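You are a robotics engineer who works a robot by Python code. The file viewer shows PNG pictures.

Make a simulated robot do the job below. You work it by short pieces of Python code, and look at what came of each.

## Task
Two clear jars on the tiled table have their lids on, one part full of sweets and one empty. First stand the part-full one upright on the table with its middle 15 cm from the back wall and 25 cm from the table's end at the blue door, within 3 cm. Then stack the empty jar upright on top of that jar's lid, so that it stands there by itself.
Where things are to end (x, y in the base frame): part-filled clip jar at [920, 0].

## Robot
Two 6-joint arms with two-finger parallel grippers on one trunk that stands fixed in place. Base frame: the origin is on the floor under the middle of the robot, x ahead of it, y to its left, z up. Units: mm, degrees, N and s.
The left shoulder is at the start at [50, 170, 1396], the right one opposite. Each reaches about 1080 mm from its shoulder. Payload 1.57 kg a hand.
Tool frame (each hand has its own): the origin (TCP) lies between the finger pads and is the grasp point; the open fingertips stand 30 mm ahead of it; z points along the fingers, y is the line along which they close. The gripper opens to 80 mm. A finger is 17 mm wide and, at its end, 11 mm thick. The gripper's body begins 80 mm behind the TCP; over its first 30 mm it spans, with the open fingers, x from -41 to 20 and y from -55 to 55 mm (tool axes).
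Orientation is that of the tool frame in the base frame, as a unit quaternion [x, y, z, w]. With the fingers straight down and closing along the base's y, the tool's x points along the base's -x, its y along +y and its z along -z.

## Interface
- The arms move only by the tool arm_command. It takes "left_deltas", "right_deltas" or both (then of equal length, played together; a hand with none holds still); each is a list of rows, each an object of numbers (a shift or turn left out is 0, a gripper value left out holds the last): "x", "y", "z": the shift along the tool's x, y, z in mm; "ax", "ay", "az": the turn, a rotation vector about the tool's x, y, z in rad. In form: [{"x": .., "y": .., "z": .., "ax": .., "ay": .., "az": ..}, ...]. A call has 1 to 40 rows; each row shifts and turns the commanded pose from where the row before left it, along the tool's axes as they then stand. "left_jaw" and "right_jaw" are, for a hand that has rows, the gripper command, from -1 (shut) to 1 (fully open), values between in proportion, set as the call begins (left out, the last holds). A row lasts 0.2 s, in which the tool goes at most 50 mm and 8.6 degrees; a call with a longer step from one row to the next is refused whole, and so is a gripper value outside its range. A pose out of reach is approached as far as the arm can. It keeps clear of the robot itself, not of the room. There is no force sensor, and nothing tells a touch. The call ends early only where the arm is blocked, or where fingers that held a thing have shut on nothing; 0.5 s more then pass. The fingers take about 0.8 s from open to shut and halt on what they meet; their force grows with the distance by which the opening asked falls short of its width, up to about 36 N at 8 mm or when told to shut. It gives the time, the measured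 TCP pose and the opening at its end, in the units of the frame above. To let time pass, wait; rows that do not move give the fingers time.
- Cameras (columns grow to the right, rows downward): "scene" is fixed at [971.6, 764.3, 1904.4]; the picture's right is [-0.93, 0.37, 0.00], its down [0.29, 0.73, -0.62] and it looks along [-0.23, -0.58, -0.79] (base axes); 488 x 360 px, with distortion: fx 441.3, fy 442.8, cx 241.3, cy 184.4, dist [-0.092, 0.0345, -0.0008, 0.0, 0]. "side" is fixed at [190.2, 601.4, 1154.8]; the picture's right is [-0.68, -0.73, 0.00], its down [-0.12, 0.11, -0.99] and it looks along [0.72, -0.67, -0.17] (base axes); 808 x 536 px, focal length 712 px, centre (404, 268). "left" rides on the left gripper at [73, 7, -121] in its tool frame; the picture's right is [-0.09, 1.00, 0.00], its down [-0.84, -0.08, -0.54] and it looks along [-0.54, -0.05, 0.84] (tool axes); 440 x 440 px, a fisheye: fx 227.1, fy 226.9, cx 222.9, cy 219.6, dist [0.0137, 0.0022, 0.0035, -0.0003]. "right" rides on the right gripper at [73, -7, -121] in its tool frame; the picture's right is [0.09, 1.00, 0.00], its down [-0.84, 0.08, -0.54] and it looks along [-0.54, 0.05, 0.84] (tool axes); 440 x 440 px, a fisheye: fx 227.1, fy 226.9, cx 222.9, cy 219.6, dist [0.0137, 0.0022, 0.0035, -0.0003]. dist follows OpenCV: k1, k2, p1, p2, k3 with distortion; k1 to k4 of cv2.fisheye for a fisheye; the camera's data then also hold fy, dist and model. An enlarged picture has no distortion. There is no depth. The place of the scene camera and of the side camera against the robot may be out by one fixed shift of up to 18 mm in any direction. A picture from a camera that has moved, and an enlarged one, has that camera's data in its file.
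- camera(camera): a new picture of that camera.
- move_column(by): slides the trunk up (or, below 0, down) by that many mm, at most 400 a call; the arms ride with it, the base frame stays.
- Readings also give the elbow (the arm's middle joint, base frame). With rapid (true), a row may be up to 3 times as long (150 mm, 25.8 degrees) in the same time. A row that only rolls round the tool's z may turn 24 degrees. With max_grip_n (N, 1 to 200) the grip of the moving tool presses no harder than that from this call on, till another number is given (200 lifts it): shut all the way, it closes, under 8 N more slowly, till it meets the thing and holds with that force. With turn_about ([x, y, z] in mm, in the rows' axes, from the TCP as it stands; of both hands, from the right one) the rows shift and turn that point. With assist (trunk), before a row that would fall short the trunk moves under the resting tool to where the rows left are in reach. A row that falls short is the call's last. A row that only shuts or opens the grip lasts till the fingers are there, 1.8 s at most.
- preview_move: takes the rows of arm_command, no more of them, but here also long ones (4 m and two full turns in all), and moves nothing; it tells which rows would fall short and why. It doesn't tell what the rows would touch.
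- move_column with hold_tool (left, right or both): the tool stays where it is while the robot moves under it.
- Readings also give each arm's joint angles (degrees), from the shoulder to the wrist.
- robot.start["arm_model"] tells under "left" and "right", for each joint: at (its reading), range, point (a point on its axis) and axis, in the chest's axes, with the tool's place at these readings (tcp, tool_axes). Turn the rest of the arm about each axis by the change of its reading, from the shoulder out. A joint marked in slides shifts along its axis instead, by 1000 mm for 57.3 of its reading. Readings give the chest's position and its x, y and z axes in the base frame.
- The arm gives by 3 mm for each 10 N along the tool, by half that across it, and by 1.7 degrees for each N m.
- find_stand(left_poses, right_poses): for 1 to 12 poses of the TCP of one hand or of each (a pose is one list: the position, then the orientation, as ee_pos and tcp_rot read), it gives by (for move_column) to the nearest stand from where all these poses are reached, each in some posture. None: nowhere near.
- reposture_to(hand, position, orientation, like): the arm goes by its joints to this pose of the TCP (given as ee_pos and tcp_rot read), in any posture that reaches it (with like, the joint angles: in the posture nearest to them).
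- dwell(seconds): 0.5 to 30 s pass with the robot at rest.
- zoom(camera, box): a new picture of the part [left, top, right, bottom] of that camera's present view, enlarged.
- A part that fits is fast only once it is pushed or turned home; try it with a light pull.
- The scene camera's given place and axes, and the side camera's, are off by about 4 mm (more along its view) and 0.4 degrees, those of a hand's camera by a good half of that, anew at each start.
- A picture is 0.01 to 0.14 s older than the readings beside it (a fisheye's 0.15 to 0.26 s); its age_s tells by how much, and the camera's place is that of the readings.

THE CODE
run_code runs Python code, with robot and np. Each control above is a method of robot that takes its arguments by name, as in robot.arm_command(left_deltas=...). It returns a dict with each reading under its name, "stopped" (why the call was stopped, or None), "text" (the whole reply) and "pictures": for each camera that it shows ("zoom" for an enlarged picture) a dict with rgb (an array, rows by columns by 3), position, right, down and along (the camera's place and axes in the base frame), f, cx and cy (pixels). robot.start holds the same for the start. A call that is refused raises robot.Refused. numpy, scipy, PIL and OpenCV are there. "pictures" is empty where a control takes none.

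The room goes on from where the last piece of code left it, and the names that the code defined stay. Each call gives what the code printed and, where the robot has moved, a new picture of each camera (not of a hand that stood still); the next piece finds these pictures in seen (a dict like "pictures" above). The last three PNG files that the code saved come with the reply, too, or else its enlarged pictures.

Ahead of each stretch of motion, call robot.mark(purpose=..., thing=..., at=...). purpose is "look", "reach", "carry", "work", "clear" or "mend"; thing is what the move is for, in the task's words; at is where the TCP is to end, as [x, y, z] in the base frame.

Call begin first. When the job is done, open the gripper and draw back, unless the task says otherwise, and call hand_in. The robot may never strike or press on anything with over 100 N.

Request:
begin()

```text
The code runs in /workdir/runs/start0.
clock: 0.0
left_ee_pos: [793.9, 170.4, 1173.6]
left_tcp_rot: [0.0, 1.0, 0.0, -0.001]
left_grip_width: 80.1
left_joint angles: [0.0, 0.0, 8.4, 11.2, 0.0, -90.0, 0.0]
left_elbow: [693.1, 168.5, 1396.0]
right_ee_pos: [678.1, -150.7, 1173.4]
right_tcp_rot: [-0.001, 1.0, 0.0, -0.001]
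right_grip_width: 80.0
right_joint angles: [-1.8, 0.0, 6.3, 6.6, 0.0, -90.0, 1.8]
right_elbow: [576.7, -152.4, 1391.9]
trunk travel left (down, up): [-901.0, 69.0]
chest position: [3.5, 0.4, 1394.8]
chest axes: [[1.0, 0.0, -0.0016], [0.0, 1.0, 0.0], [0.0016, 0.0, 1.0]]
at 0 s; pictures: scene, right, left, side
```

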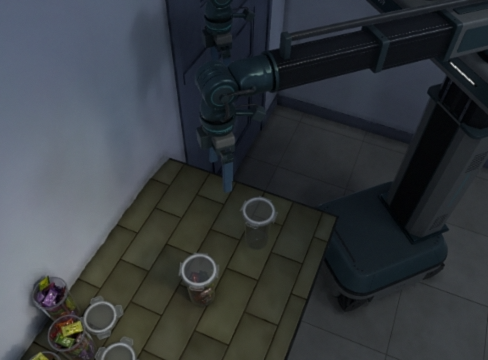

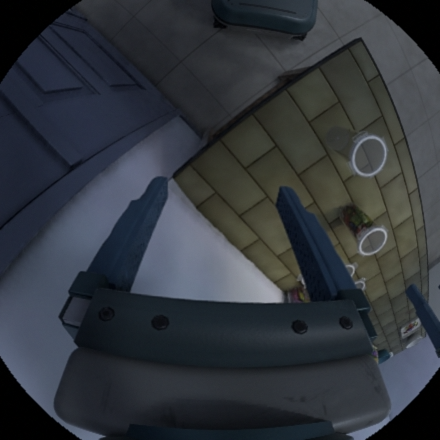

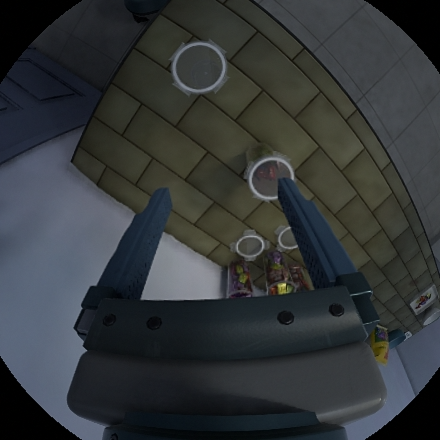

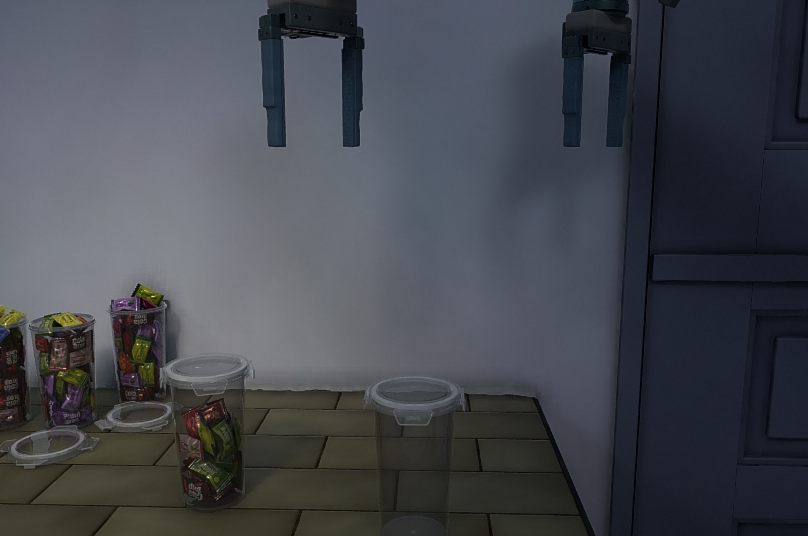

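```python
print(robot.start.keys())
for k,v in robot.start.items():
    if k not in('pictures',): print(k, v)
for k,v in robot.start['pictures'].items():
    print(k,{a:(b if a!='rgb' else b.shape) for a,b in v.items()})
from PIL import Image
z1=robot.zoom(camera='side',box=[130,335,290,535])
z2=robot.zoom(camera='side',box=[335,336,495,536])
z3=robot.zoom(camera='scene',box=[160,180,300,320])
for z in (z1,z2,z3):
    print({a:(b if a!='rgb' else b.shape) for a,b in z['pictures']['zoom'].items()})
```

```text
dict_keys(['stopped', 'text', 'clock', 'left_ee_pos', 'left_tcp_rot', 'left_grip_width', 'left_joint angles', 'left_elbow', 'right_ee_pos', 'right_tcp_rot', 'right_grip_width', 'right_joint angles', 'right_elbow', 'trunk travel left (down, up)', 'chest position', 'chest axes', 'pictures', 'arm_model'])
stopped None
text clock: 0.0
left_ee_pos: [793.9, 170.4, 1173.6]
left_tcp_rot: [0.0, 1.0, 0.0, -0.001]
left_grip_width: 80.1
left_joint angles: [0.0, 0.0, 8.4, 11.2, 0.0, -90.0, 0.0]
left_elbow: [693.1, 168.5, 1396.0]
right_ee_pos: [678.1, -150.7, 1173.4]
right_tcp_rot: [-0.001, 1.0, 0.0, -0.001]
right_grip_width: 80.0
right_joint angles: [-1.8, 0.0, 6.3, 6.6, 0.0, -90.0, 1.8]
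right_elbow: [576.7, -152.4, 1391.9]
trunk travel left (down, up): [-901.0, 69.0]
chest position: [3.5, 0.4, 1394.8]
chest axes: [[1.0, 0.0, -0.0016], [0.0, 1.0, 0.0], [0.0016, 0.0, 1.0]]
clock 0.0
left_ee_pos [793.9, 170.4, 1173.6]
left_tcp_rot [0.0, 1.0, 0.0, -0.001]
left_grip_width 80.1
left_joint angles [0.0, 0.0, 8.4, 11.2, 0.0, -90.0, 0.0]
left_elbow [693.1, 168.5, 1396.0]
right_ee_pos [678.1, -150.7, 1173.4]
right_tcp_rot [-0.001, 1.0, 0.0, -0.001]
right_grip_width 80.0
right_joint angles [-1.8, 0.0, 6.3, 6.6, 0.0, -90.0, 1.8]
right_elbow [576.7, -152.4, 1391.9]
trunk travel left (down, up) [-901.0, 69.0]
chest position [3.5, 0.4, 1394.8]
chest axes [[1.0, 0.0, -0.0016], [0.0, 1.0, 0.0], [0.0016, 0.0, 1.0]]
arm_model {'left': {'at': [0.0, 0.0, 8.42, 11.16, 0.0, -89.97, 0.0], 'range': [[-107.0, 107.0], [0.0, 0.0], [0.0, 14.0], [0.0, 14.0], [-164.0, 164.0], [-115.0, 115.0], [-172.0, 172.0]], 'point': [[47.9, 170.0, -109.2], [47.8, 170.0, 0.8], [474.8, 170.0, 1.5], [689.5, 170.0, 1.8], [689.5, 170.0, 1.8], [789.5, 170.0, 2.0], [789.6, 170.0, -63.0]], 'axis': [[-0.0016, 0.0, 1.0], [0.0, 0.0, 0.0], [1.0, 0.0, 0.0016], [1.0, 0.0, 0.0016], [-1.0, 0.0, -0.0016], [0.0, -1.0, -0.0001], [-0.0022, -0.0001, 1.0]], 'slides': [False, False, True, True, False, False, False], 'tcp': [789.9, 170.0, -218.0], 'tool_axes': [[-1.0, 0.0, -0.0022], [0.0, 1.0, 0.0001], [0.0022, 0.0001, -1.0]]}, 'right': {'at': [-1.76, 0.01, 6.31, 6.61, -0.01, -89.97, 1.76], 'range': [[-107.0, 107.0], [0.0, 0.0], [0.0, 14.0], [0.0, 14.0], [-164.0, 164.0], [-115.0, 115.0], [-172.0, 172.0]], 'point': [[47.9, -170.0, -109.2], [47.8, -170.0, 0.8], [437.8, -158.0, 1.4], [573.0, -153.9, 1.6], [573.0, -153.9, 1.6], [673.0, -150.8, 1.8], [673.1, -150.8, -63.2]], 'axis': [[0.0016, 0.0, -1.0], [0.0, 0.0, 0.0], [0.9995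, 0.0308, 0.0016], [0.9995, 0.0308, 0.0016], [0.9995, 0.0308, 0.0016], [0.0308, -0.9995, 0.0001], [0.0022, 0.0, -1.0]], 'slides': [False, False, True, True, False, False, False], 'tcp': [673.5, -150.8, -218.2], 'tool_axes': [[-1.0, 0.0, -0.0022], [0.0, 1.0, 0.0], [0.0022, 0.0, -1.0]]}}
scene {'position': array([ 971.6,  764.3, 1904.4]), 'right': array([-0.9305,  0.3664,  0.    ]), 'down': array([ 0.288 ,  0.7315, -0.6181]), 'along': array([-0.2264, -0.5751, -0.7861]), 'f': 441.3, 'cx': 241.3, 'cy': 184.4, 'fy': 442.8, 'dist': array([-0.092 ,  0.0345, -0.0008,  0.    ,  0.    ]), 'model': 'radial', 'age_s': 0.036, 'rgb': (360, 488, 3)}
right {'position': array([ 605.6, -157.3, 1295.9]), 'right': array([-9.170e-02,  9.958e-01,  7.000e-04]), 'down': array([0.8383, 0.0768, 0.5399]), 'along': array([ 0.5375,  0.05  , -0.8417]), 'f': 227.1, 'cx': 222.9, 'cy': 219.6, 'fy': 226.9, 'dist': array([ 0.0137,  0.0022,  0.0035, -0.0003]), 'model': 'fisheye', 'age_s': 0.194, 'rgb': (440, 440, 3)}
left {'position': array([ 721.5,  176.1, 1296.7]), 'right': array([ 9.200e-02,  9.957e-01, -6.000e-04]), 'down': array([ 0.8373, -0.0771,  0.5413]), 'along': array([ 0.539 , -0.0503, -0.8408]), 'f': 227.1, 'cx': 222.9, 'cy': 219.6, 'fy': 226.9, 'dist': array([ 0.0137,  0.0022,  0.0035, -0.0003]), 'model': 'fisheye', 'age_s': 0.255, 'rgb': (440, 440, 3)}
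side {'position': array([ 190.2,  601.4, 1154.8]), 'right': array([-0.6834, -0.73  ,  0.    ]), 'down': array([-0.1224,  0.1146, -0.9858]), 'along': array([ 0.7197, -0.6737, -0.1677]), 'f': 712.1, 'cx': 404.0, 'cy': 268.0, 'age_s': 0.038, 'rgb': (536, 808, 3)}
{'position': array([ 190.2,  601.4, 1154.8]), 'right': array([-0.6834, -0.73  ,  0.    ]), 'down': array([-0.1224,  0.1146, -0.9858]), 'along': array([ 0.7197, -0.6737, -0.1677]), 'f': 1908.4, 'cx': 923.9, 'cy': -179.6, 'age_s': 0.038, 'rgb': (536, 808, 3)}
{'position': array([ 190.2,  601.4, 1154.8]), 'right': array([-0.6834, -0.73  ,  0.    ]), 'down': array([-0.1224,  0.1146, -0.9858]), 'along': array([ 0.7197, -0.6737, -0.1677]), 'f': 1908.4, 'cx': 374.5, 'cy': -182.2, 'age_s': 0.038, 'rgb': (536, 808, 3)}
{'position': array([ 971.6,  764.3, 1904.4]), 'right': array([-0.9305,  0.3664,  0.    ]), 'down': array([ 0.288 ,  0.7315, -0.6181]), 'along': array([-0.2264, -0.5751, -0.7861]), 'f': 1123.7, 'cx': 273.1, 'cy': 11.0, 'age_s': 0.036, 'rgb': (360, 488, 3)}
at 0 s; pictures: 002_zoom.png, 003_zoom.png, 004_zoom.png
```

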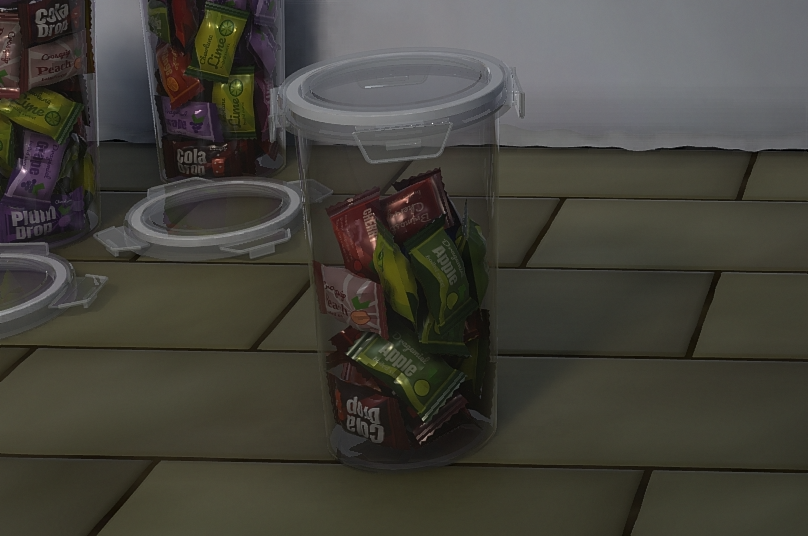

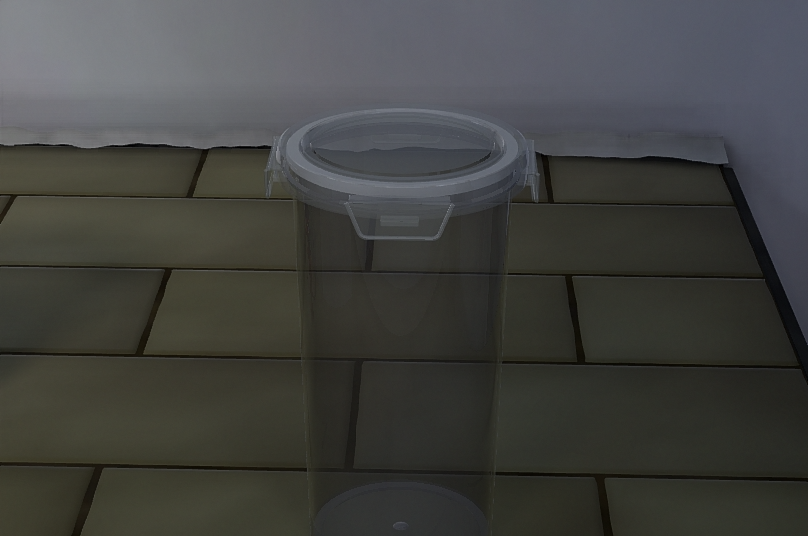

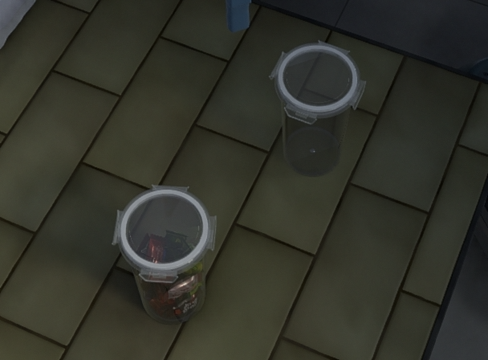

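```python
import cv2
from scipy.spatial.transform import Rotation as Rot
from scipy.optimize import least_squares
def Rm(c): return np.array([c['right'],c['down'],c['along']],float)
def Km(c): return np.array([[c['f'],0,c['cx']],[0,c.get('fy',c['f']),c['cy']],[0,0,1]],float)
def ray(c,u,v):
    p=np.array([[[u,v]]],float)
    if 'dist' in c and c.get('model')=='fisheye':
        q=cv2.fisheye.undistortPoints(p,Km(c),np.array(c['dist'],float))[0,0]
    elif 'dist' in c and c.get('model'):
        q=cv2.undistortPoints(p,Km(c),np.array(c['dist'],float))[0,0]
    else: q=((u-c['cx'])/c['f'],(v-c['cy'])/c.get('fy',c['f']))
    d=Rm(c).T@np.array([q[0],q[1],1]); return np.array(c['position'],float),d/np.linalg.norm(d)
def proj(c,P):
    P=np.atleast_2d(P).astype(float); X=(P-c['position'])@Rm(c).T
    if c.get('model')=='fisheye':
        r=np.hypot(X[:,0],X[:,1]); th=np.arctan2(r,X[:,2]); k=c['dist']
        td=th*(1+k[0]*th**2+k[1]*th**4+k[2]*th**6+k[3]*th**8)
        return np.c_[c['cx']+c['f']*td*X[:,0]/r, c['cy']+c['fy']*td*X[:,1]/r]
    if c.get('model'):
        return cv2.projectPoints(X,np.zeros(3),np.zeros(3),Km(c),np.array(c['dist'],float))[0][:,0]
    return np.c_[c['cx']+c['f']*X[:,0]/X[:,2], c['cy']+c.get('fy',c['f'])*X[:,1]/X[:,2]]
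def tri(*rays):
    A=np.zeros((3,3));b=np.zeros(3)
    for o,d in rays:
        M=np.eye(3)-np.outer(d,d);A+=M;b+=M@o
    p=np.linalg.solve(A,b)
    return p,[round(float(np.linalg.norm(np.cross(p-o,d))),1) for o,d in rays]
def onz(r,z):
    o,d=r; return o+d*(z-o[2])/d[2]
np.set_printoptions(precision=1,suppress=True)
S=robot.start['pictures']
Z1,Z2,Z3=[z['pictures']['zoom'] for z in (z1,z2,z3)]
print('full lid',tri(ray(Z1,397,87),ray(Z3,165,229),ray(S['left'],270.5,178),ray(S['right'],373,240)))
print('empty lid',tri(ray(Z2,402,148),ray(Z3,318,77),ray(S['left'],199.5,67),ray(S['right'],369,155)))
print('empty bottom',tri(ray(Z2,401,526),ray(Z3,312,152)))
print('corner',tri(ray(S['side'],537,397),ray(S['scene'],169,158),ray(S['left'],71,162),ray(S['right'],172,177)))
Z4=robot.zoom(camera='left',box=[150,20,250,120])['pictures']['zoom']
Z5=robot.zoom(camera='left',box=[220,120,320,220])['pictures']['zoom']
Z6=robot.zoom(camera='right',box=[280,110,430,270])['pictures']['zoom']
```

```text
full lid (array([881.7, 249. , 914.1]), [4.0, 3.2, 2.6, 5.0])
empty lid (array([675.6, 139.1, 914.3]), [5.4, 2.2, 6.4, 2.9])
empty bottom (array([675.7, 138.1, 764.1]), [4.5, 4.5])
corner (array([ 829.5, -268.2,  765.7]), [10.5, 4.1, 6.9, 2.3])
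at 0 s; pictures: 005_zoom.png, 006_zoom.png, 007_zoom.png
```

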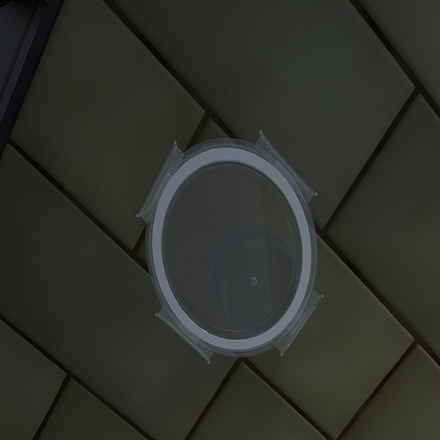

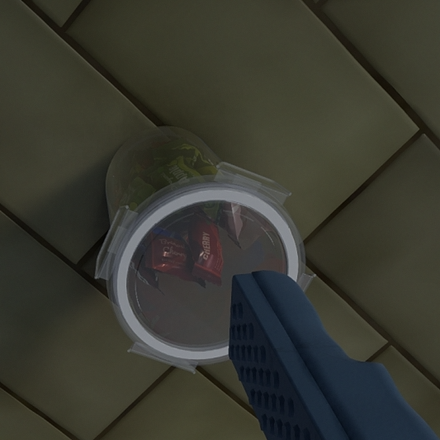

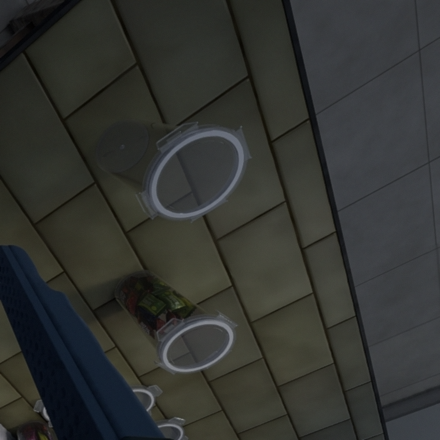

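```python
def show(c,name,s=2,g=0.6):
    im=(255*(c['rgb']/255.)**g).astype(np.uint8)
    im=cv2.resize(im,None,fx=s,fy=s,interpolation=cv2.INTER_CUBIC)
    Image.fromarray(im).save(name); return im
def zoom(cam,box): return robot.zoom(camera=cam,box=[int(b) for b in box])['pictures']['zoom']
show(S['scene'],'a.png',2)
Z7=zoom('scene',[150,0,420,200]); show(Z7,'b.png',2)
show(S['right'],'c.png',2)
for n,c,pts in [('scene',S['scene'],[(169,158),(336,216),(287,358),(72,290),(120,222)]),('right',S['right'],[(172,177),(361,38),(283,290),(415,180)]),('left',S['left'],[(71,162),(226,268),(330,70),(400,185)]),('side',S['side'],[(537,397),(260,391),(593,535)])]:
    print(n,[onz(ray(c,*p),762)[:2] for p in pts])
```

```text
scene [array([ 833.2, -271.1]), array([412.6, 154. ]), array([739.7, 492.9]), array([1224.5,  104.9]), array([1047.8,  -71.6])]
right [array([ 829.5, -267. ]), array([406.3, 153.8]), array([1237.7,  126.8]), array([738.6, 478. ])]
left [array([ 833.1, -263.6]), array([1254.7,  136.8]), array([676.2, 429.1]), array([986.4, 710. ])]
side [array([ 836.6, -293.9]), array([1162.7,   13. ]), array([550.2,  -1.3])]
at 0 s; pictures: a.png, b.png, c.png
```

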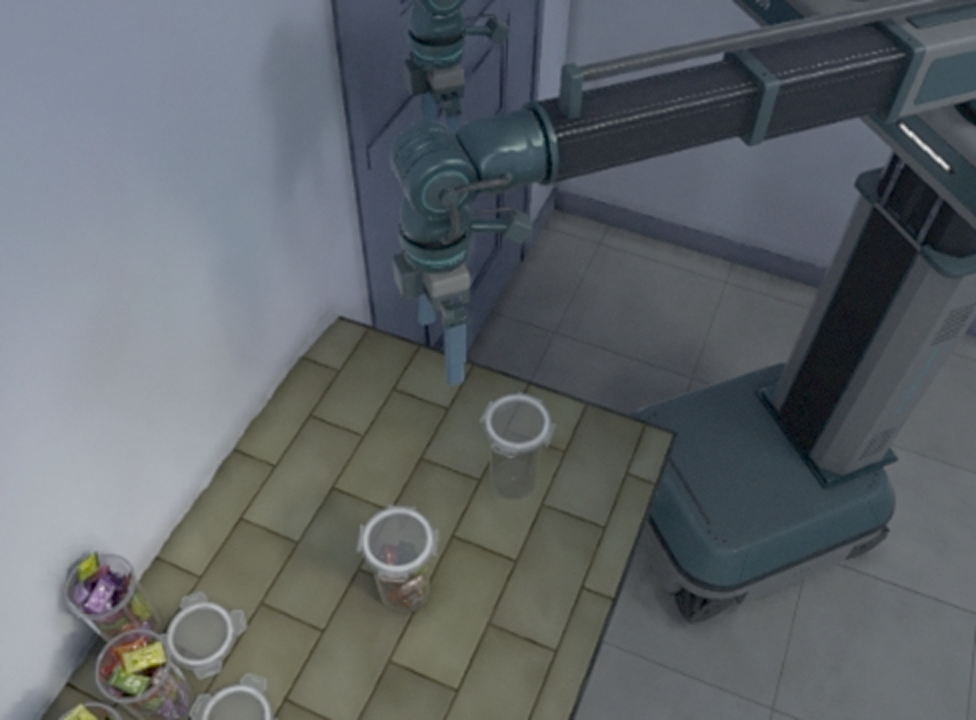

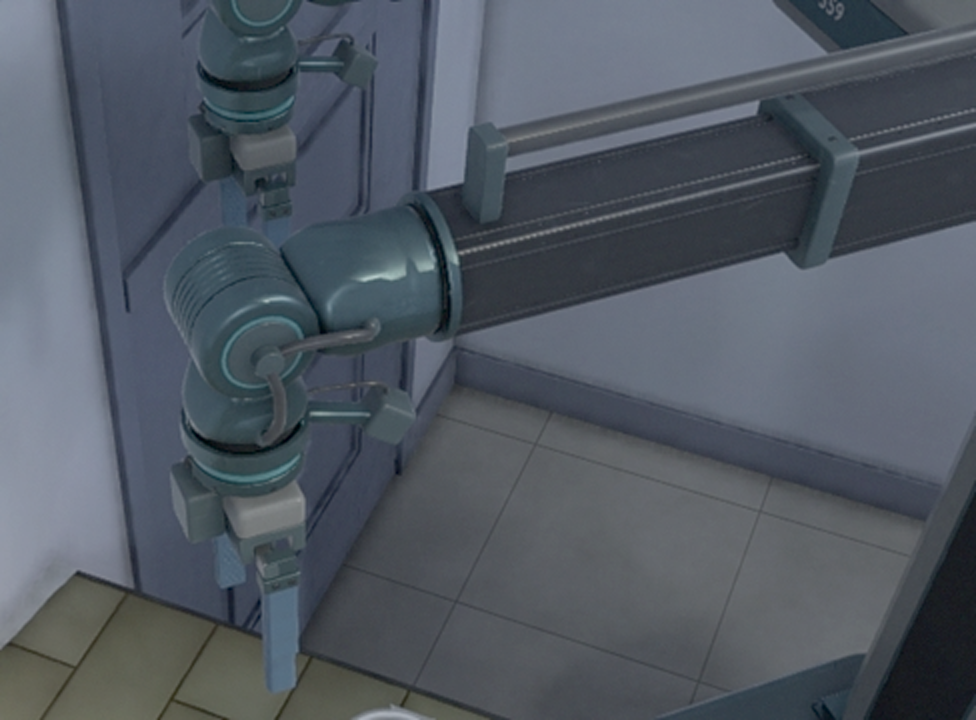

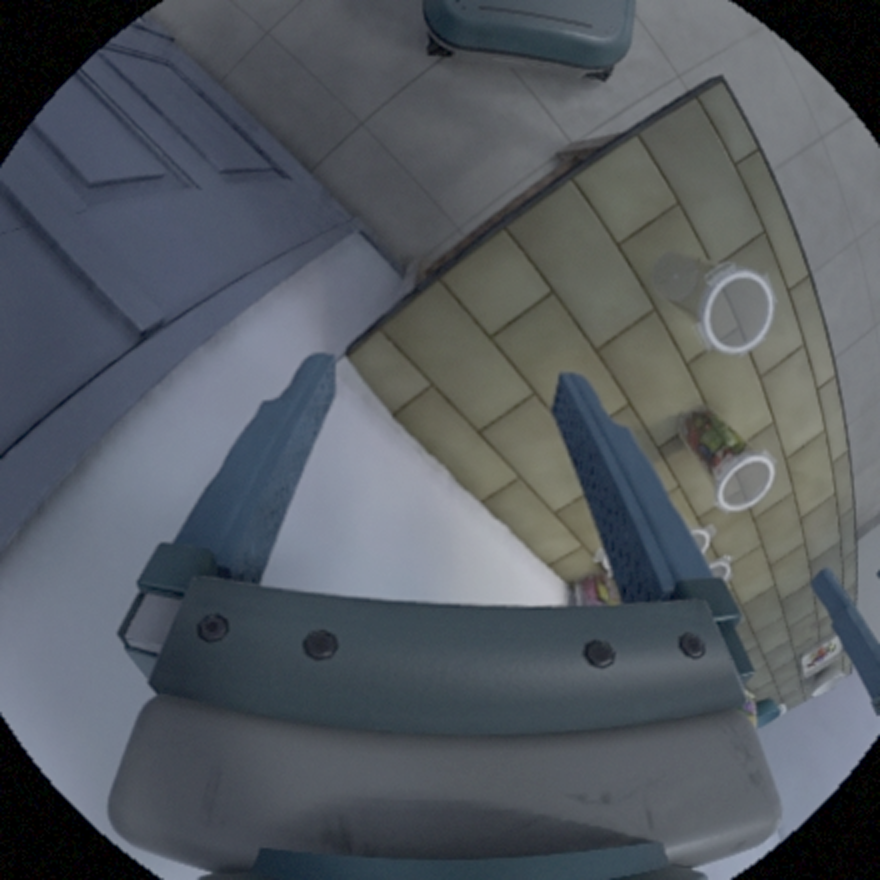

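```python
Z8=zoom('side',[360,365,472,440]); show(Z8,'a.png',1.5)
Z9=zoom('side',[155,340,267,415]); show(Z9,'b.png',1.5)
Z10=zoom('side',[160,450,272,525]); show(Z10,'c.png',1.5)
def width(c,uL,uR,v,C):
    out=[]
    for u in (uL,uR):
        o,d=ray(c,u,v); t=((C[:2]-o[:2])@d[:2])/(d[:2]@d[:2]); p=o+t*d
        out.append((np.cross(np.r_[d[:2]/np.linalg.norm(d[:2]),0],np.r_[p[:2]-C[:2],0])[2],p[2]))
    return 'dia %.1f off %.1f z %.1f'%(abs(out[0][0]-out[1][0]),(out[0][0]+out[1][0])/2,(out[0][1]+out[1][1])/2)
E=np.array([675.6,139,0]);F=np.array([881.7,249,0])
for a in [(297,510,215),(302,501,360),(307,495,465),(310,490,525),(286,518,150),(265,539,185)]: print(width(Z2,*a,E))
for a in [(301,498,150),(328,497,425),(285,504,88)]: print(width(Z1,*a,F))
for dz in (20,40,60,100,200):
    print(dz, robot.preview_move(right_deltas=[{'z':dz}])['text'])
```

```text
dia 78.5 off -4.8 z 892.9
dia 74.4 off -4.2 z 835.9
dia 71.0 off -4.1 z 793.6
dia 68.3 off -3.8 z 769.0
dia 85.0 off -4.2 z 918.0
dia 100.6 off -4.2 z 905.0
dia 77.3 off -1.7 z 891.9
dia 68.0 off -1.4 z 771.6
dia 85.3 off -1.0 z 918.4
20 right hand would fall short: row 1 (row 1: the arm can't take that pose from this posture; short by 20.0 mm and 0.0 degrees; no clear posture reaches the last pose from here; with assist the robot looks for a place from which the rows are in reach)
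40 right hand would fall short: row 1 (row 1: the arm can't take that pose from this posture; short by 39.0 mm and 0.0 degrees; no clear posture reaches the last pose from here; with assist the robot looks for a place from which the rows are in reach)
60 right hand would fall short: row 1 (row 1: the arm can't take that pose from this posture; short by 60.0 mm and 0.0 degrees; no clear posture reaches the last pose from here; with assist the robot looks for a place from which the rows are in reach)
100 right hand would fall short: row 1 (row 1: the arm can't take that pose from this posture; short by 99.0 mm and 0.0 degrees; the last pose is in reach with the trunk moved by -100.0 mm; with assist the robot looks for a place from which the rows are in reach)
200 right hand would fall short: row 1 (row 1: the arm can't take that pose from this posture; short by 199.0 mm and 0.0 degrees; the last pose is in reach with the trunk moved by -200.0 mm; with assist the robot looks for a place from which the rows are in reach)
at 0 s; pictures: scene, side, a.png, b.png, c.png
```

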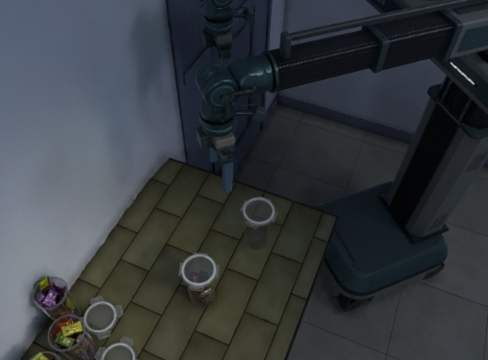

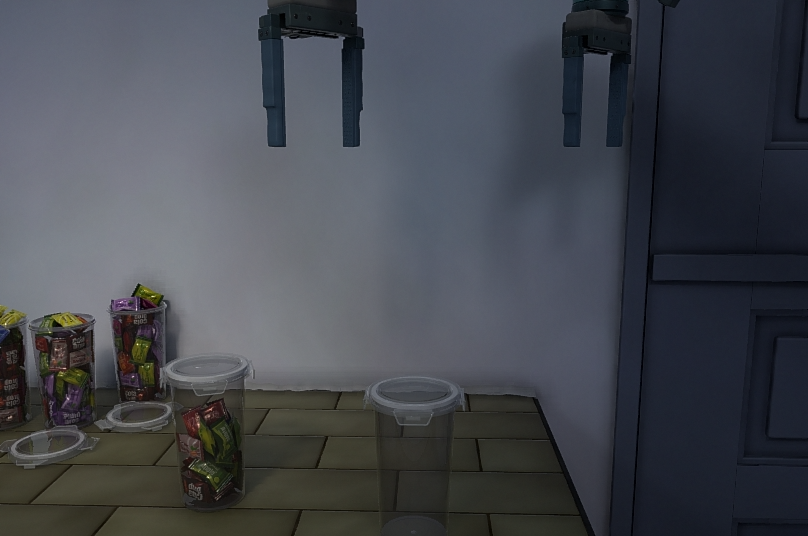

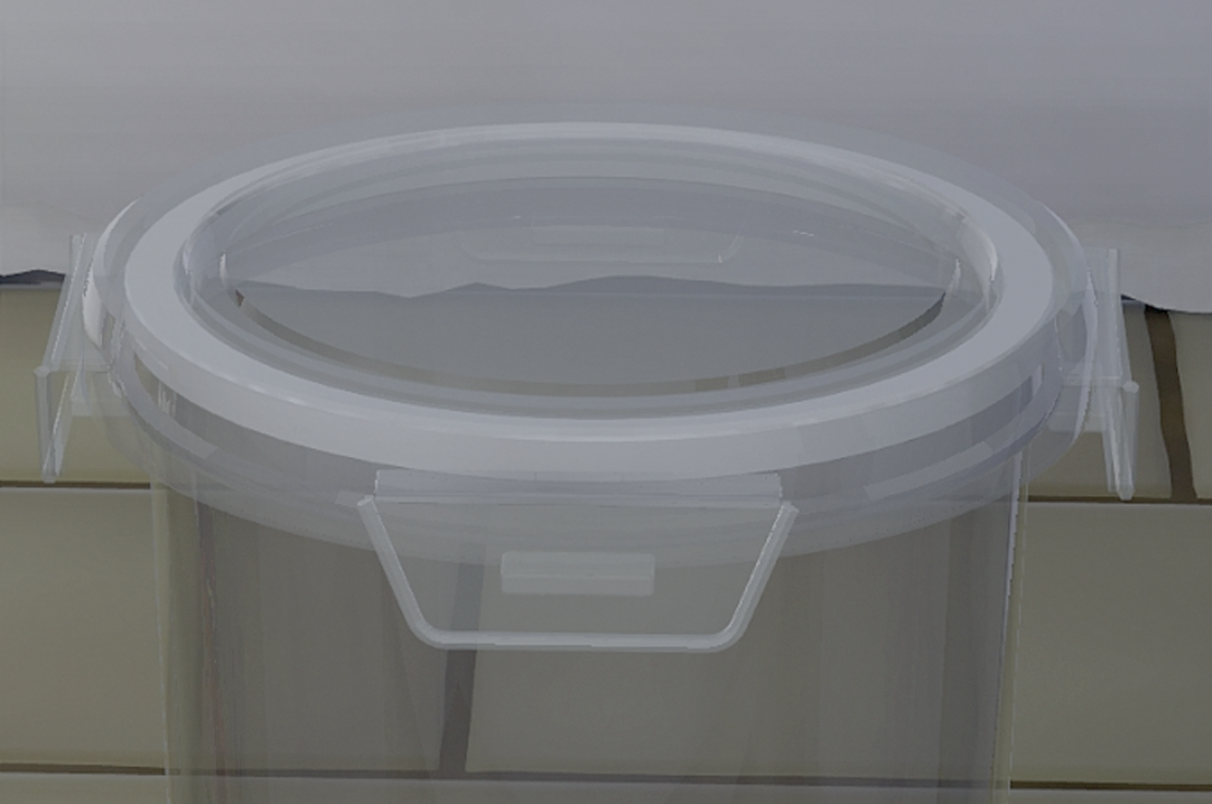

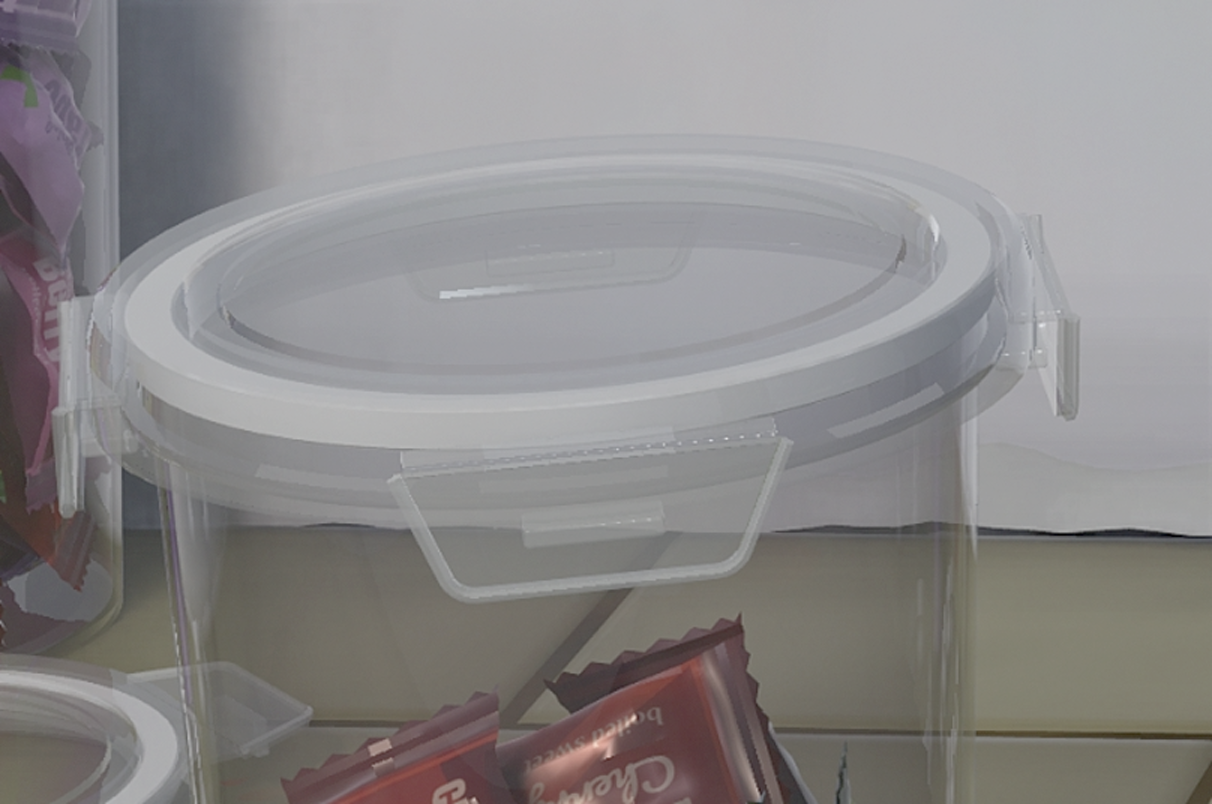

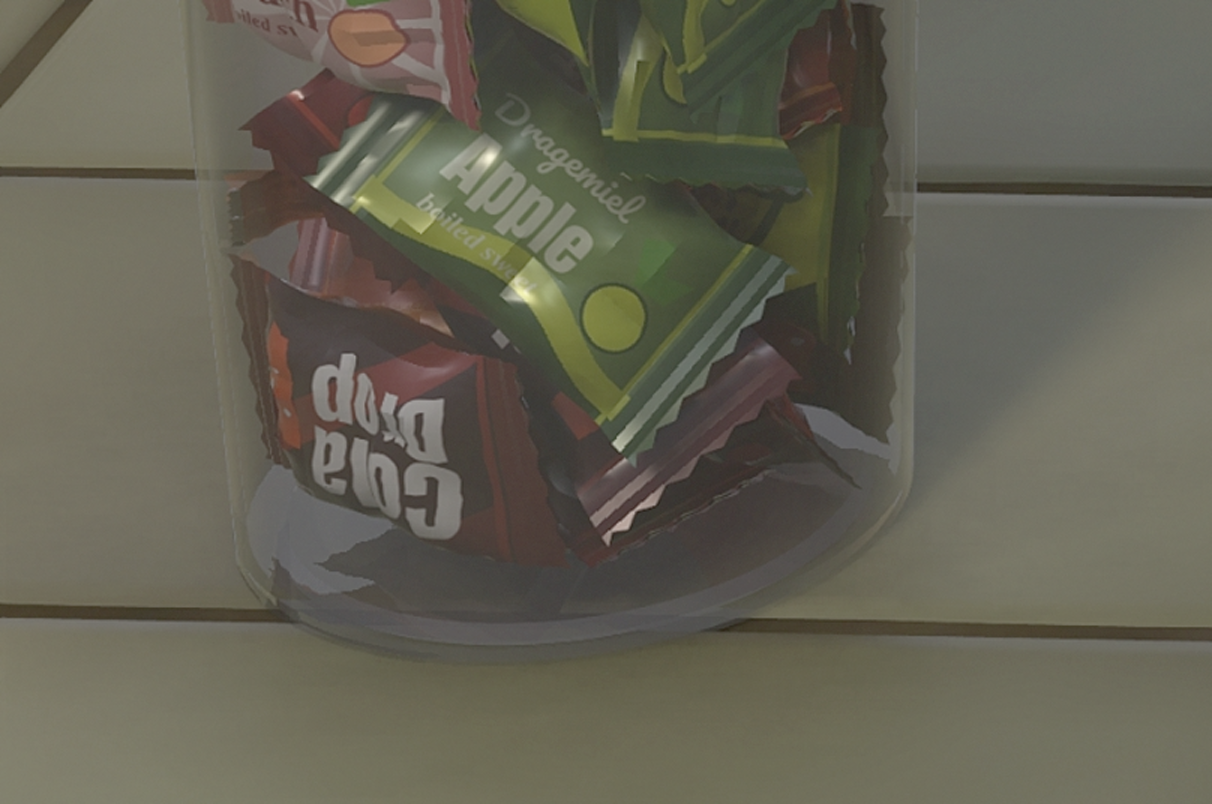

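```python
AM=robot.start['arm_model']
st=dict(robot.start)
def upd(r):
    for k,v in r.items():
        if k!='pictures': st[k]=v
    if r.get('stopped'): print('STOPPED',r['stopped'])
    return r
def fk(h,q,chest=None):
    m=AM[h]; R=np.eye(3); t=np.zeros(3)
    for i in range(7):
        a=np.array(m['axis'][i],float)
        if np.linalg.norm(a)==0: continue
        a/=np.linalg.norm(a); d=np.radians(q[i]-m['at'][i]); p=np.array(m['point'][i])
        if m['slides'][i]: Ri=np.eye(3); ti=a*d*1000
        else: Ri=Rot.from_rotvec(a*d).as_matrix(); ti=p-Ri@p
        t=R@ti+t; R=R@Ri
    p=R@np.array(m['tcp'])+t; R=R@np.array(m['tool_axes']).T
    C=np.array(st['chest axes']).T; c=np.array(st['chest position'] if chest is None else chest)
    return C@p+c, Rot.from_matrix(C@R)
def ori(psi,th):
    ps,t=np.radians([psi,th]); z=np.array([np.cos(ps)*np.cos(t),np.sin(ps)*np.cos(t),-np.sin(t)])
    x=np.array([np.cos(ps)*np.sin(t),np.sin(ps)*np.sin(t),np.cos(t)])
    return Rot.from_matrix(np.c_[x,np.cross(z,x),z])
def ik(h,xy,R,q0):
    def mk(x): return np.array([x[0],0,x[1]/2,x[1]/2,x[2],x[3],x[4]])
    def f(x):
        p,r=fk(h,mk(x)); return np.r_[p[:2]-xy[:2],200*(r.inv()*R).as_rotvec()]
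    s=least_squares(f,[q0[0],q0[2]+q0[3],q0[4],q0[5],q0[6]]); return mk(s.x),s.cost
def rows_from(poses):
    out=[]
    for (p0,r0),(p1,r1) in zip(poses[:-1],poses[1:]):
        d=r0.inv().apply(p1-p0); a=(r0.inv()*r1).as_rotvec()
        out.append(dict(zip(['x','y','z','ax','ay','az'],[float(v) for v in np.r_[d,a]])))
    return out
def rstat(rows): return len(rows),round(max(np.linalg.norm([r['x'],r['y'],r['z']]) for r in rows),1),round(max(np.degrees(np.linalg.norm([r['ax'],r['ay'],r['az']])) for r in rows),1)
def ease(n,a=0.25):
    t=(np.arange(n)+.5)/n; v=np.minimum(1,np.minimum(t,1-t)/a); return np.r_[0,np.cumsum(v)/v.sum()]
def dirv(psi): return np.array([np.cos(np.radians(psi)),np.sin(np.radians(psi)),0])
qR0=np.array(st['right_joint angles']); qL0=np.array(st['left_joint angles'])
print(fk('right',qR0)[0],fk('left',qL0)[0])
TH=22; T=np.array([920.,0,0])
for seed in ([10,0,10,10,60,-70,100],[10,0,10,10,60,-70,-100],[10,0,10,10,-60,-70,100],[10,0,10,10,-60,-70,-100]):
    print(seed)
    for xy,psi in [(F-95*dirv(80),80),(F,80),(T,45),(T-95*dirv(45),45),(E-95*dirv(45),45),(E,45)]:
        q,c=ik('right',xy,ori(psi,TH),seed); seed=q; print(q,round(c,3),fk('right',q)[0])
```

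```text
[ 676.2 -149.9 1175.5] [ 793.3  170.4 1175.5]
[10, 0, 10, 10, 60, -70, 100]
[ -9.1   0.   11.1  11.1  66.8 -72.4  97.4] 0.0 [ 865.2  155.4 1313. ]
[-15.3   0.   12.2  12.2  65.9 -66.6 100. ] 0.0 [ 881.7  249.  1313. ]
[ -2.    0.    9.3   9.3  59.3 -47.3 111.9] 0.0 [ 920.   -0. 1313.]
[  3.6   0.    7.4   7.4  61.7 -52.2 108.3] 0.0 [ 852.8  -67.2 1313. ]
[-13.3   0.    0.7   0.7  52.5 -38.  121.2] 0.0 [ 608.4   71.8 1313. ]
[-18.9   0.    3.1   3.1  47.4 -33.6 127.4] 0.0 [ 675.6  139.  1313. ]
[10, 0, 10, 10, 60, -70, -100]
[  -9.1    0.    11.1   11.1   66.8  -72.4 -262.6] 0.0 [ 865.2  155.4 1313. ]
[ -15.3    0.    12.2   12.2   65.9  -66.6 -260. ] 0.0 [ 881.7  249.  1313. ]
[  -2.     0.     9.3    9.3   59.3  -47.3 -248.1] 0.0 [ 920.   -0. 1313.]
[   3.6    0.     7.4    7.4   61.7  -52.2 -251.7] 0.0 [ 852.8  -67.2 1313. ]
[ -13.3    0.     0.7    0.7   52.5  -38.  -238.8] 0.0 [ 608.4   71.8 1313. ]
[ -18.9    0.     3.1    3.1   47.4  -33.6 -232.6] 0.0 [ 675.6  139.  1313. ]
[10, 0, 10, 10, -60, -70, 100]
[ -9.1   0.   11.1  11.1  66.8 -72.4  97.4] 0.0 [ 865.2  155.4 1313. ]
[-15.3   0.   12.2  12.2  65.9 -66.6 100. ] 0.0 [ 881.7  249.  1313. ]
[ -2.    0.    9.3   9.3  59.3 -47.3 111.9] 0.0 [ 920.    0. 1313.]
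[  3.6   0.    7.4   7.4  61.7 -52.2 108.3] 0.0 [ 852.8  -67.2 1313. ]
[-13.3   0.    0.7   0.7  52.5 -38.  121.2] 0.0 [ 608.4   71.8 1313. ]
[-18.9   0.    3.1   3.1  47.4 -33.6 127.4] 0.0 [ 675.6  139.  1313. ]
[10, 0, 10, 10, -60, -70, -100]
[  -9.1    0.    11.1   11.1 -113.2   72.4  -82.6] 0.0 [ 865.2  155.4 1313. ]
[ -15.3    0.    12.2   12.2 -114.1   66.6  -80. ] 0.0 [ 881.7  249.  1313. ]
[  -2.     0.     9.3    9.3 -120.7   47.3  -68.1] 0.0 [ 920.    0. 1313.]
[   3.6    0.     7.4    7.4 -118.3   52.2  -71.7] 0.0 [ 852.8  -67.2 1313. ]
[ -13.3    0.     0.7    0.7 -127.5   38.   -58.8] 0.0 [ 608.4   71.8 1313. ]
[ -18.9    0.     3.1    3.1 -132.6   33.6  -52.6] 0.0 [ 675.6  139.  1313. ]
at 0 s; pictures: none, as the robot has not moved
```

```python
qR1,_=ik('right',F-95*dirv(80),ori(80,TH),[10,0,10,10,60,-70,100])
qL1=np.array([22,0,0.2,0.2,0,-90,-22.])
s=ease(20)
PR=[fk('right',qR0+(qR1-qR0)*u) for u in s]; PL=[fk('left',qL0+(qL1-qL0)*u) for u in s]
rR,rL=rows_from(PR),rows_from(PL)
print(rstat(rR),rstat(rL)); 
for a,b in list(zip(PR,PL))[::4]: print(a[0],b[0])
print(PL[-1][1].as_quat())
print(robot.preview_move(left_deltas=rL,right_deltas=rR)['text'])
```

```text
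(20, np.float64(27.1), np.float64(8.5)) (20, np.float64(28.2), np.float64(0.0))
[ 676.2 -149.9 1175.5] [ 793.3  170.4 1175.5]
[ 699.2 -113.1 1177.3] [ 756.9  199.3 1175.5]
[ 751.9  -24.  1196.6] [ 664.3  257.3 1175.5]
[ 801.4   60.8 1236. ] [ 565.5  298.  1175.5]
[ 846.9  131.1 1288.7] [ 468.1  319.3 1175.5]
[ 865.2  155.4 1313. ] [ 428.5  322.9 1175.5]
[0. 1. 0. 0.]
every row is in reach
at 0 s; pictures: scene, side
```

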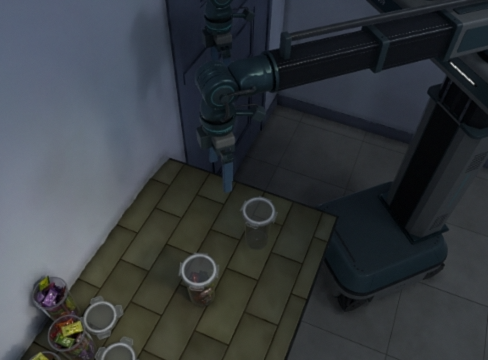

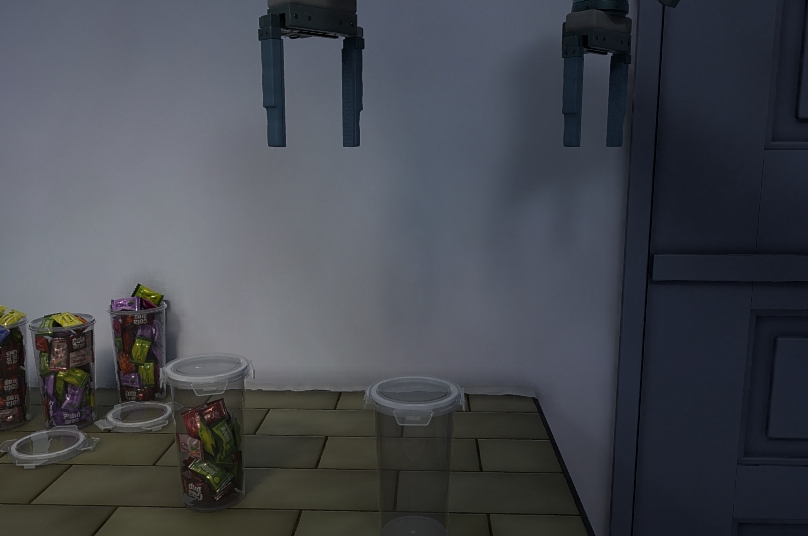

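```python
s=ease(21)
PR=[fk('right',qR0+(qR1-qR0)*u) for u in s]; PL=[fk('left',qL0+(qL1-qL0)*u) for u in s]
rR,rL=rows_from(PR),rows_from(PL)
robot.mark(purpose='reach',thing='part-full jar',at=[882,249,814])
r=upd(robot.arm_command(left_deltas=rL,right_deltas=rR,right_jaw=1)); print(r['text'])
if not r['stopped'] and np.linalg.norm(np.array(r['right_ee_pos'])-PR[-1][0])<15 and np.linalg.norm(np.array(r['left_ee_pos'])-PL[-1][0])<15:
    r=upd(robot.move_column(by=-330)); print(r['text'])
```

```text
clock: 4.7
left_ee_pos: [430.6, 323.7, 1175.1]
left_tcp_rot: [0.0, 1.0, 0.0, -0.001]
left_grip_width: 80.1
left_joint angles: [22.0, 0.0, 0.1, 0.4, 0.0, -90.0, -22.0]
left_elbow: [335.5, 286.8, 1397.7]
right_ee_pos: [867.7, 154.3, 1311.5]
right_tcp_rot: [0.635, 0.533, 0.426, -0.361]
right_grip_width: 80.0
right_joint angles: [-9.0, 0.0, 11.1, 11.3, 66.9, -72.7, 97.4]
right_elbow: [730.9, -62.8, 1394.5]
left joints allow a turn about the tool's z of: [150.0, -190.0]
right joints allow a turn about the tool's z of: [70.0, -270.0]
trunk travel left (down, up): [-901.0, 69.0]
chest position: [1.3, 1.6, 1394.9]
chest axes: [[1.0, 0.0, -0.0014], [0.0, 1.0, -0.0005], [0.0014, 0.0005, 1.0]]
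clock: 8.8
left_ee_pos: [430.1, 323.1, 843.2]
left_tcp_rot: [0.0, 1.0, 0.0, -0.001]
left_grip_width: 80.1
left_joint angles: [22.0, 0.0, 0.1, 0.3, 0.0, -90.0, -22.0]
left_elbow: [335.6, 285.7, 1064.0]
right_ee_pos: [866.0, 155.4, 982.1]
right_tcp_rot: [0.634, 0.535, 0.427, -0.361]
right_grip_width: 80.0
right_joint angles: [-9.0, 0.0, 11.0, 11.3, 67.0, -72.6, 97.2]
right_elbow: [732.9, -65.5, 1064.5]
trunk travel left (down, up): [-571.0, 399.0]
chest position: [1.7, 0.9, 1064.9]
chest axes: [[1.0, 0.0, -0.0014], [0.0, 1.0, -0.0005], [0.0014, 0.0005, 1.0]]
at 9 s; pictures: scene, right, left, side
```

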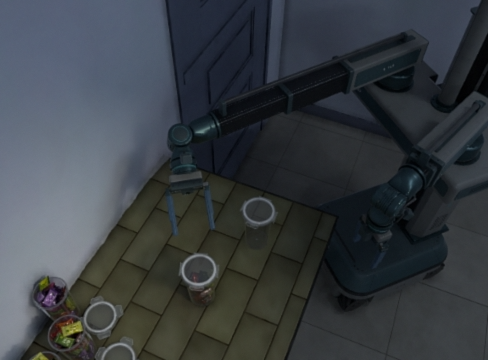

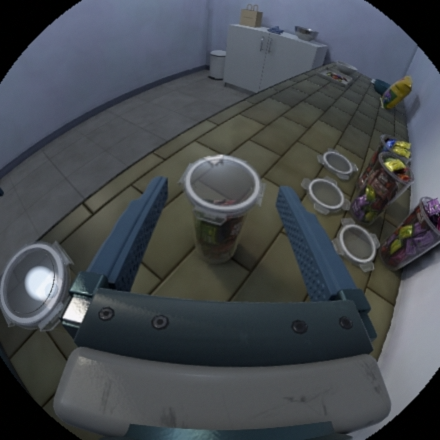

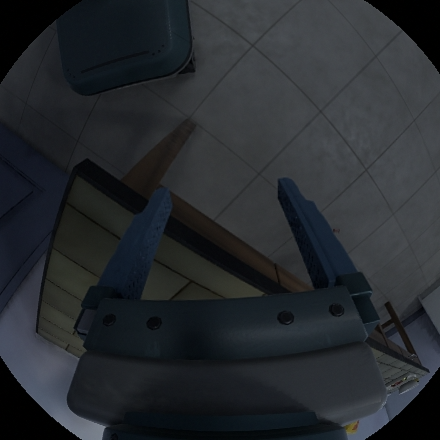

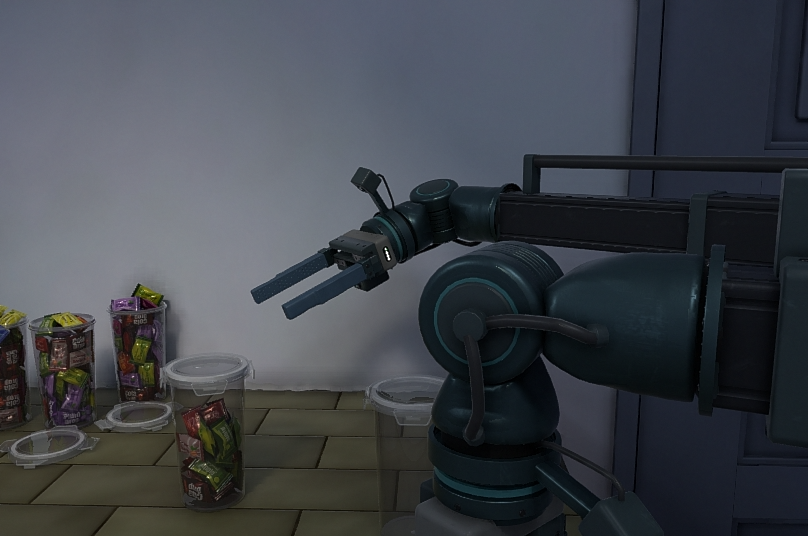

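```python
A1=dict(seen)
print('edge by left',[onz(ray(A1['left'],*p),762)[:2] for p in [(76,165),(185,238),(270,282)]], tri(ray(A1['left'],76,165),ray(S['right'],361,38)))
ZF=zoom('right',[160,145,285,270]); ZE=zoom('right',[0,235,100,335])
from scipy.ndimage import map_coordinates, gaussian_filter
def circ(C,r,n=90):
    a=np.linspace(0,2*np.pi,n,endpoint=False); return np.array(C)+np.c_[r*np.cos(a),r*np.sin(a),0*a]
def overlay(c,name,curves,s=2,g=0.6):
    im=np.ascontiguousarray(show(c,name,s,g))
    for i,P in enumerate(curves):
        for u,v in proj(c,P):
            if abs(u)<5000 and abs(v)<5000: cv2.circle(im,(int(round((u+.5)*s-.5)),int(round((v+.5)*s-.5))),1,[(255,0,0),(0,255,0),(255,255,0),(0,255,255)][i%4],-1)
    Image.fromarray(im).save(name)
def jar(C,z0=762): return [circ([C[0],C[1],z0+154],42.5),circ([C[0],C[1],z0+4],33.7)]
overlay(ZF,'a.png',jar(F)); overlay(ZE,'b.png',jar(E)); overlay(Z4,'c.png',jar(E))
```

```text
edge by left [array([402.9, 169.3]), array([507. , 273.5]), array([592.3, 372.9])] (array([403.9, 160.4, 751.7]), [1.5, 1.5])
at 9 s; pictures: a.png, b.png, c.png
```

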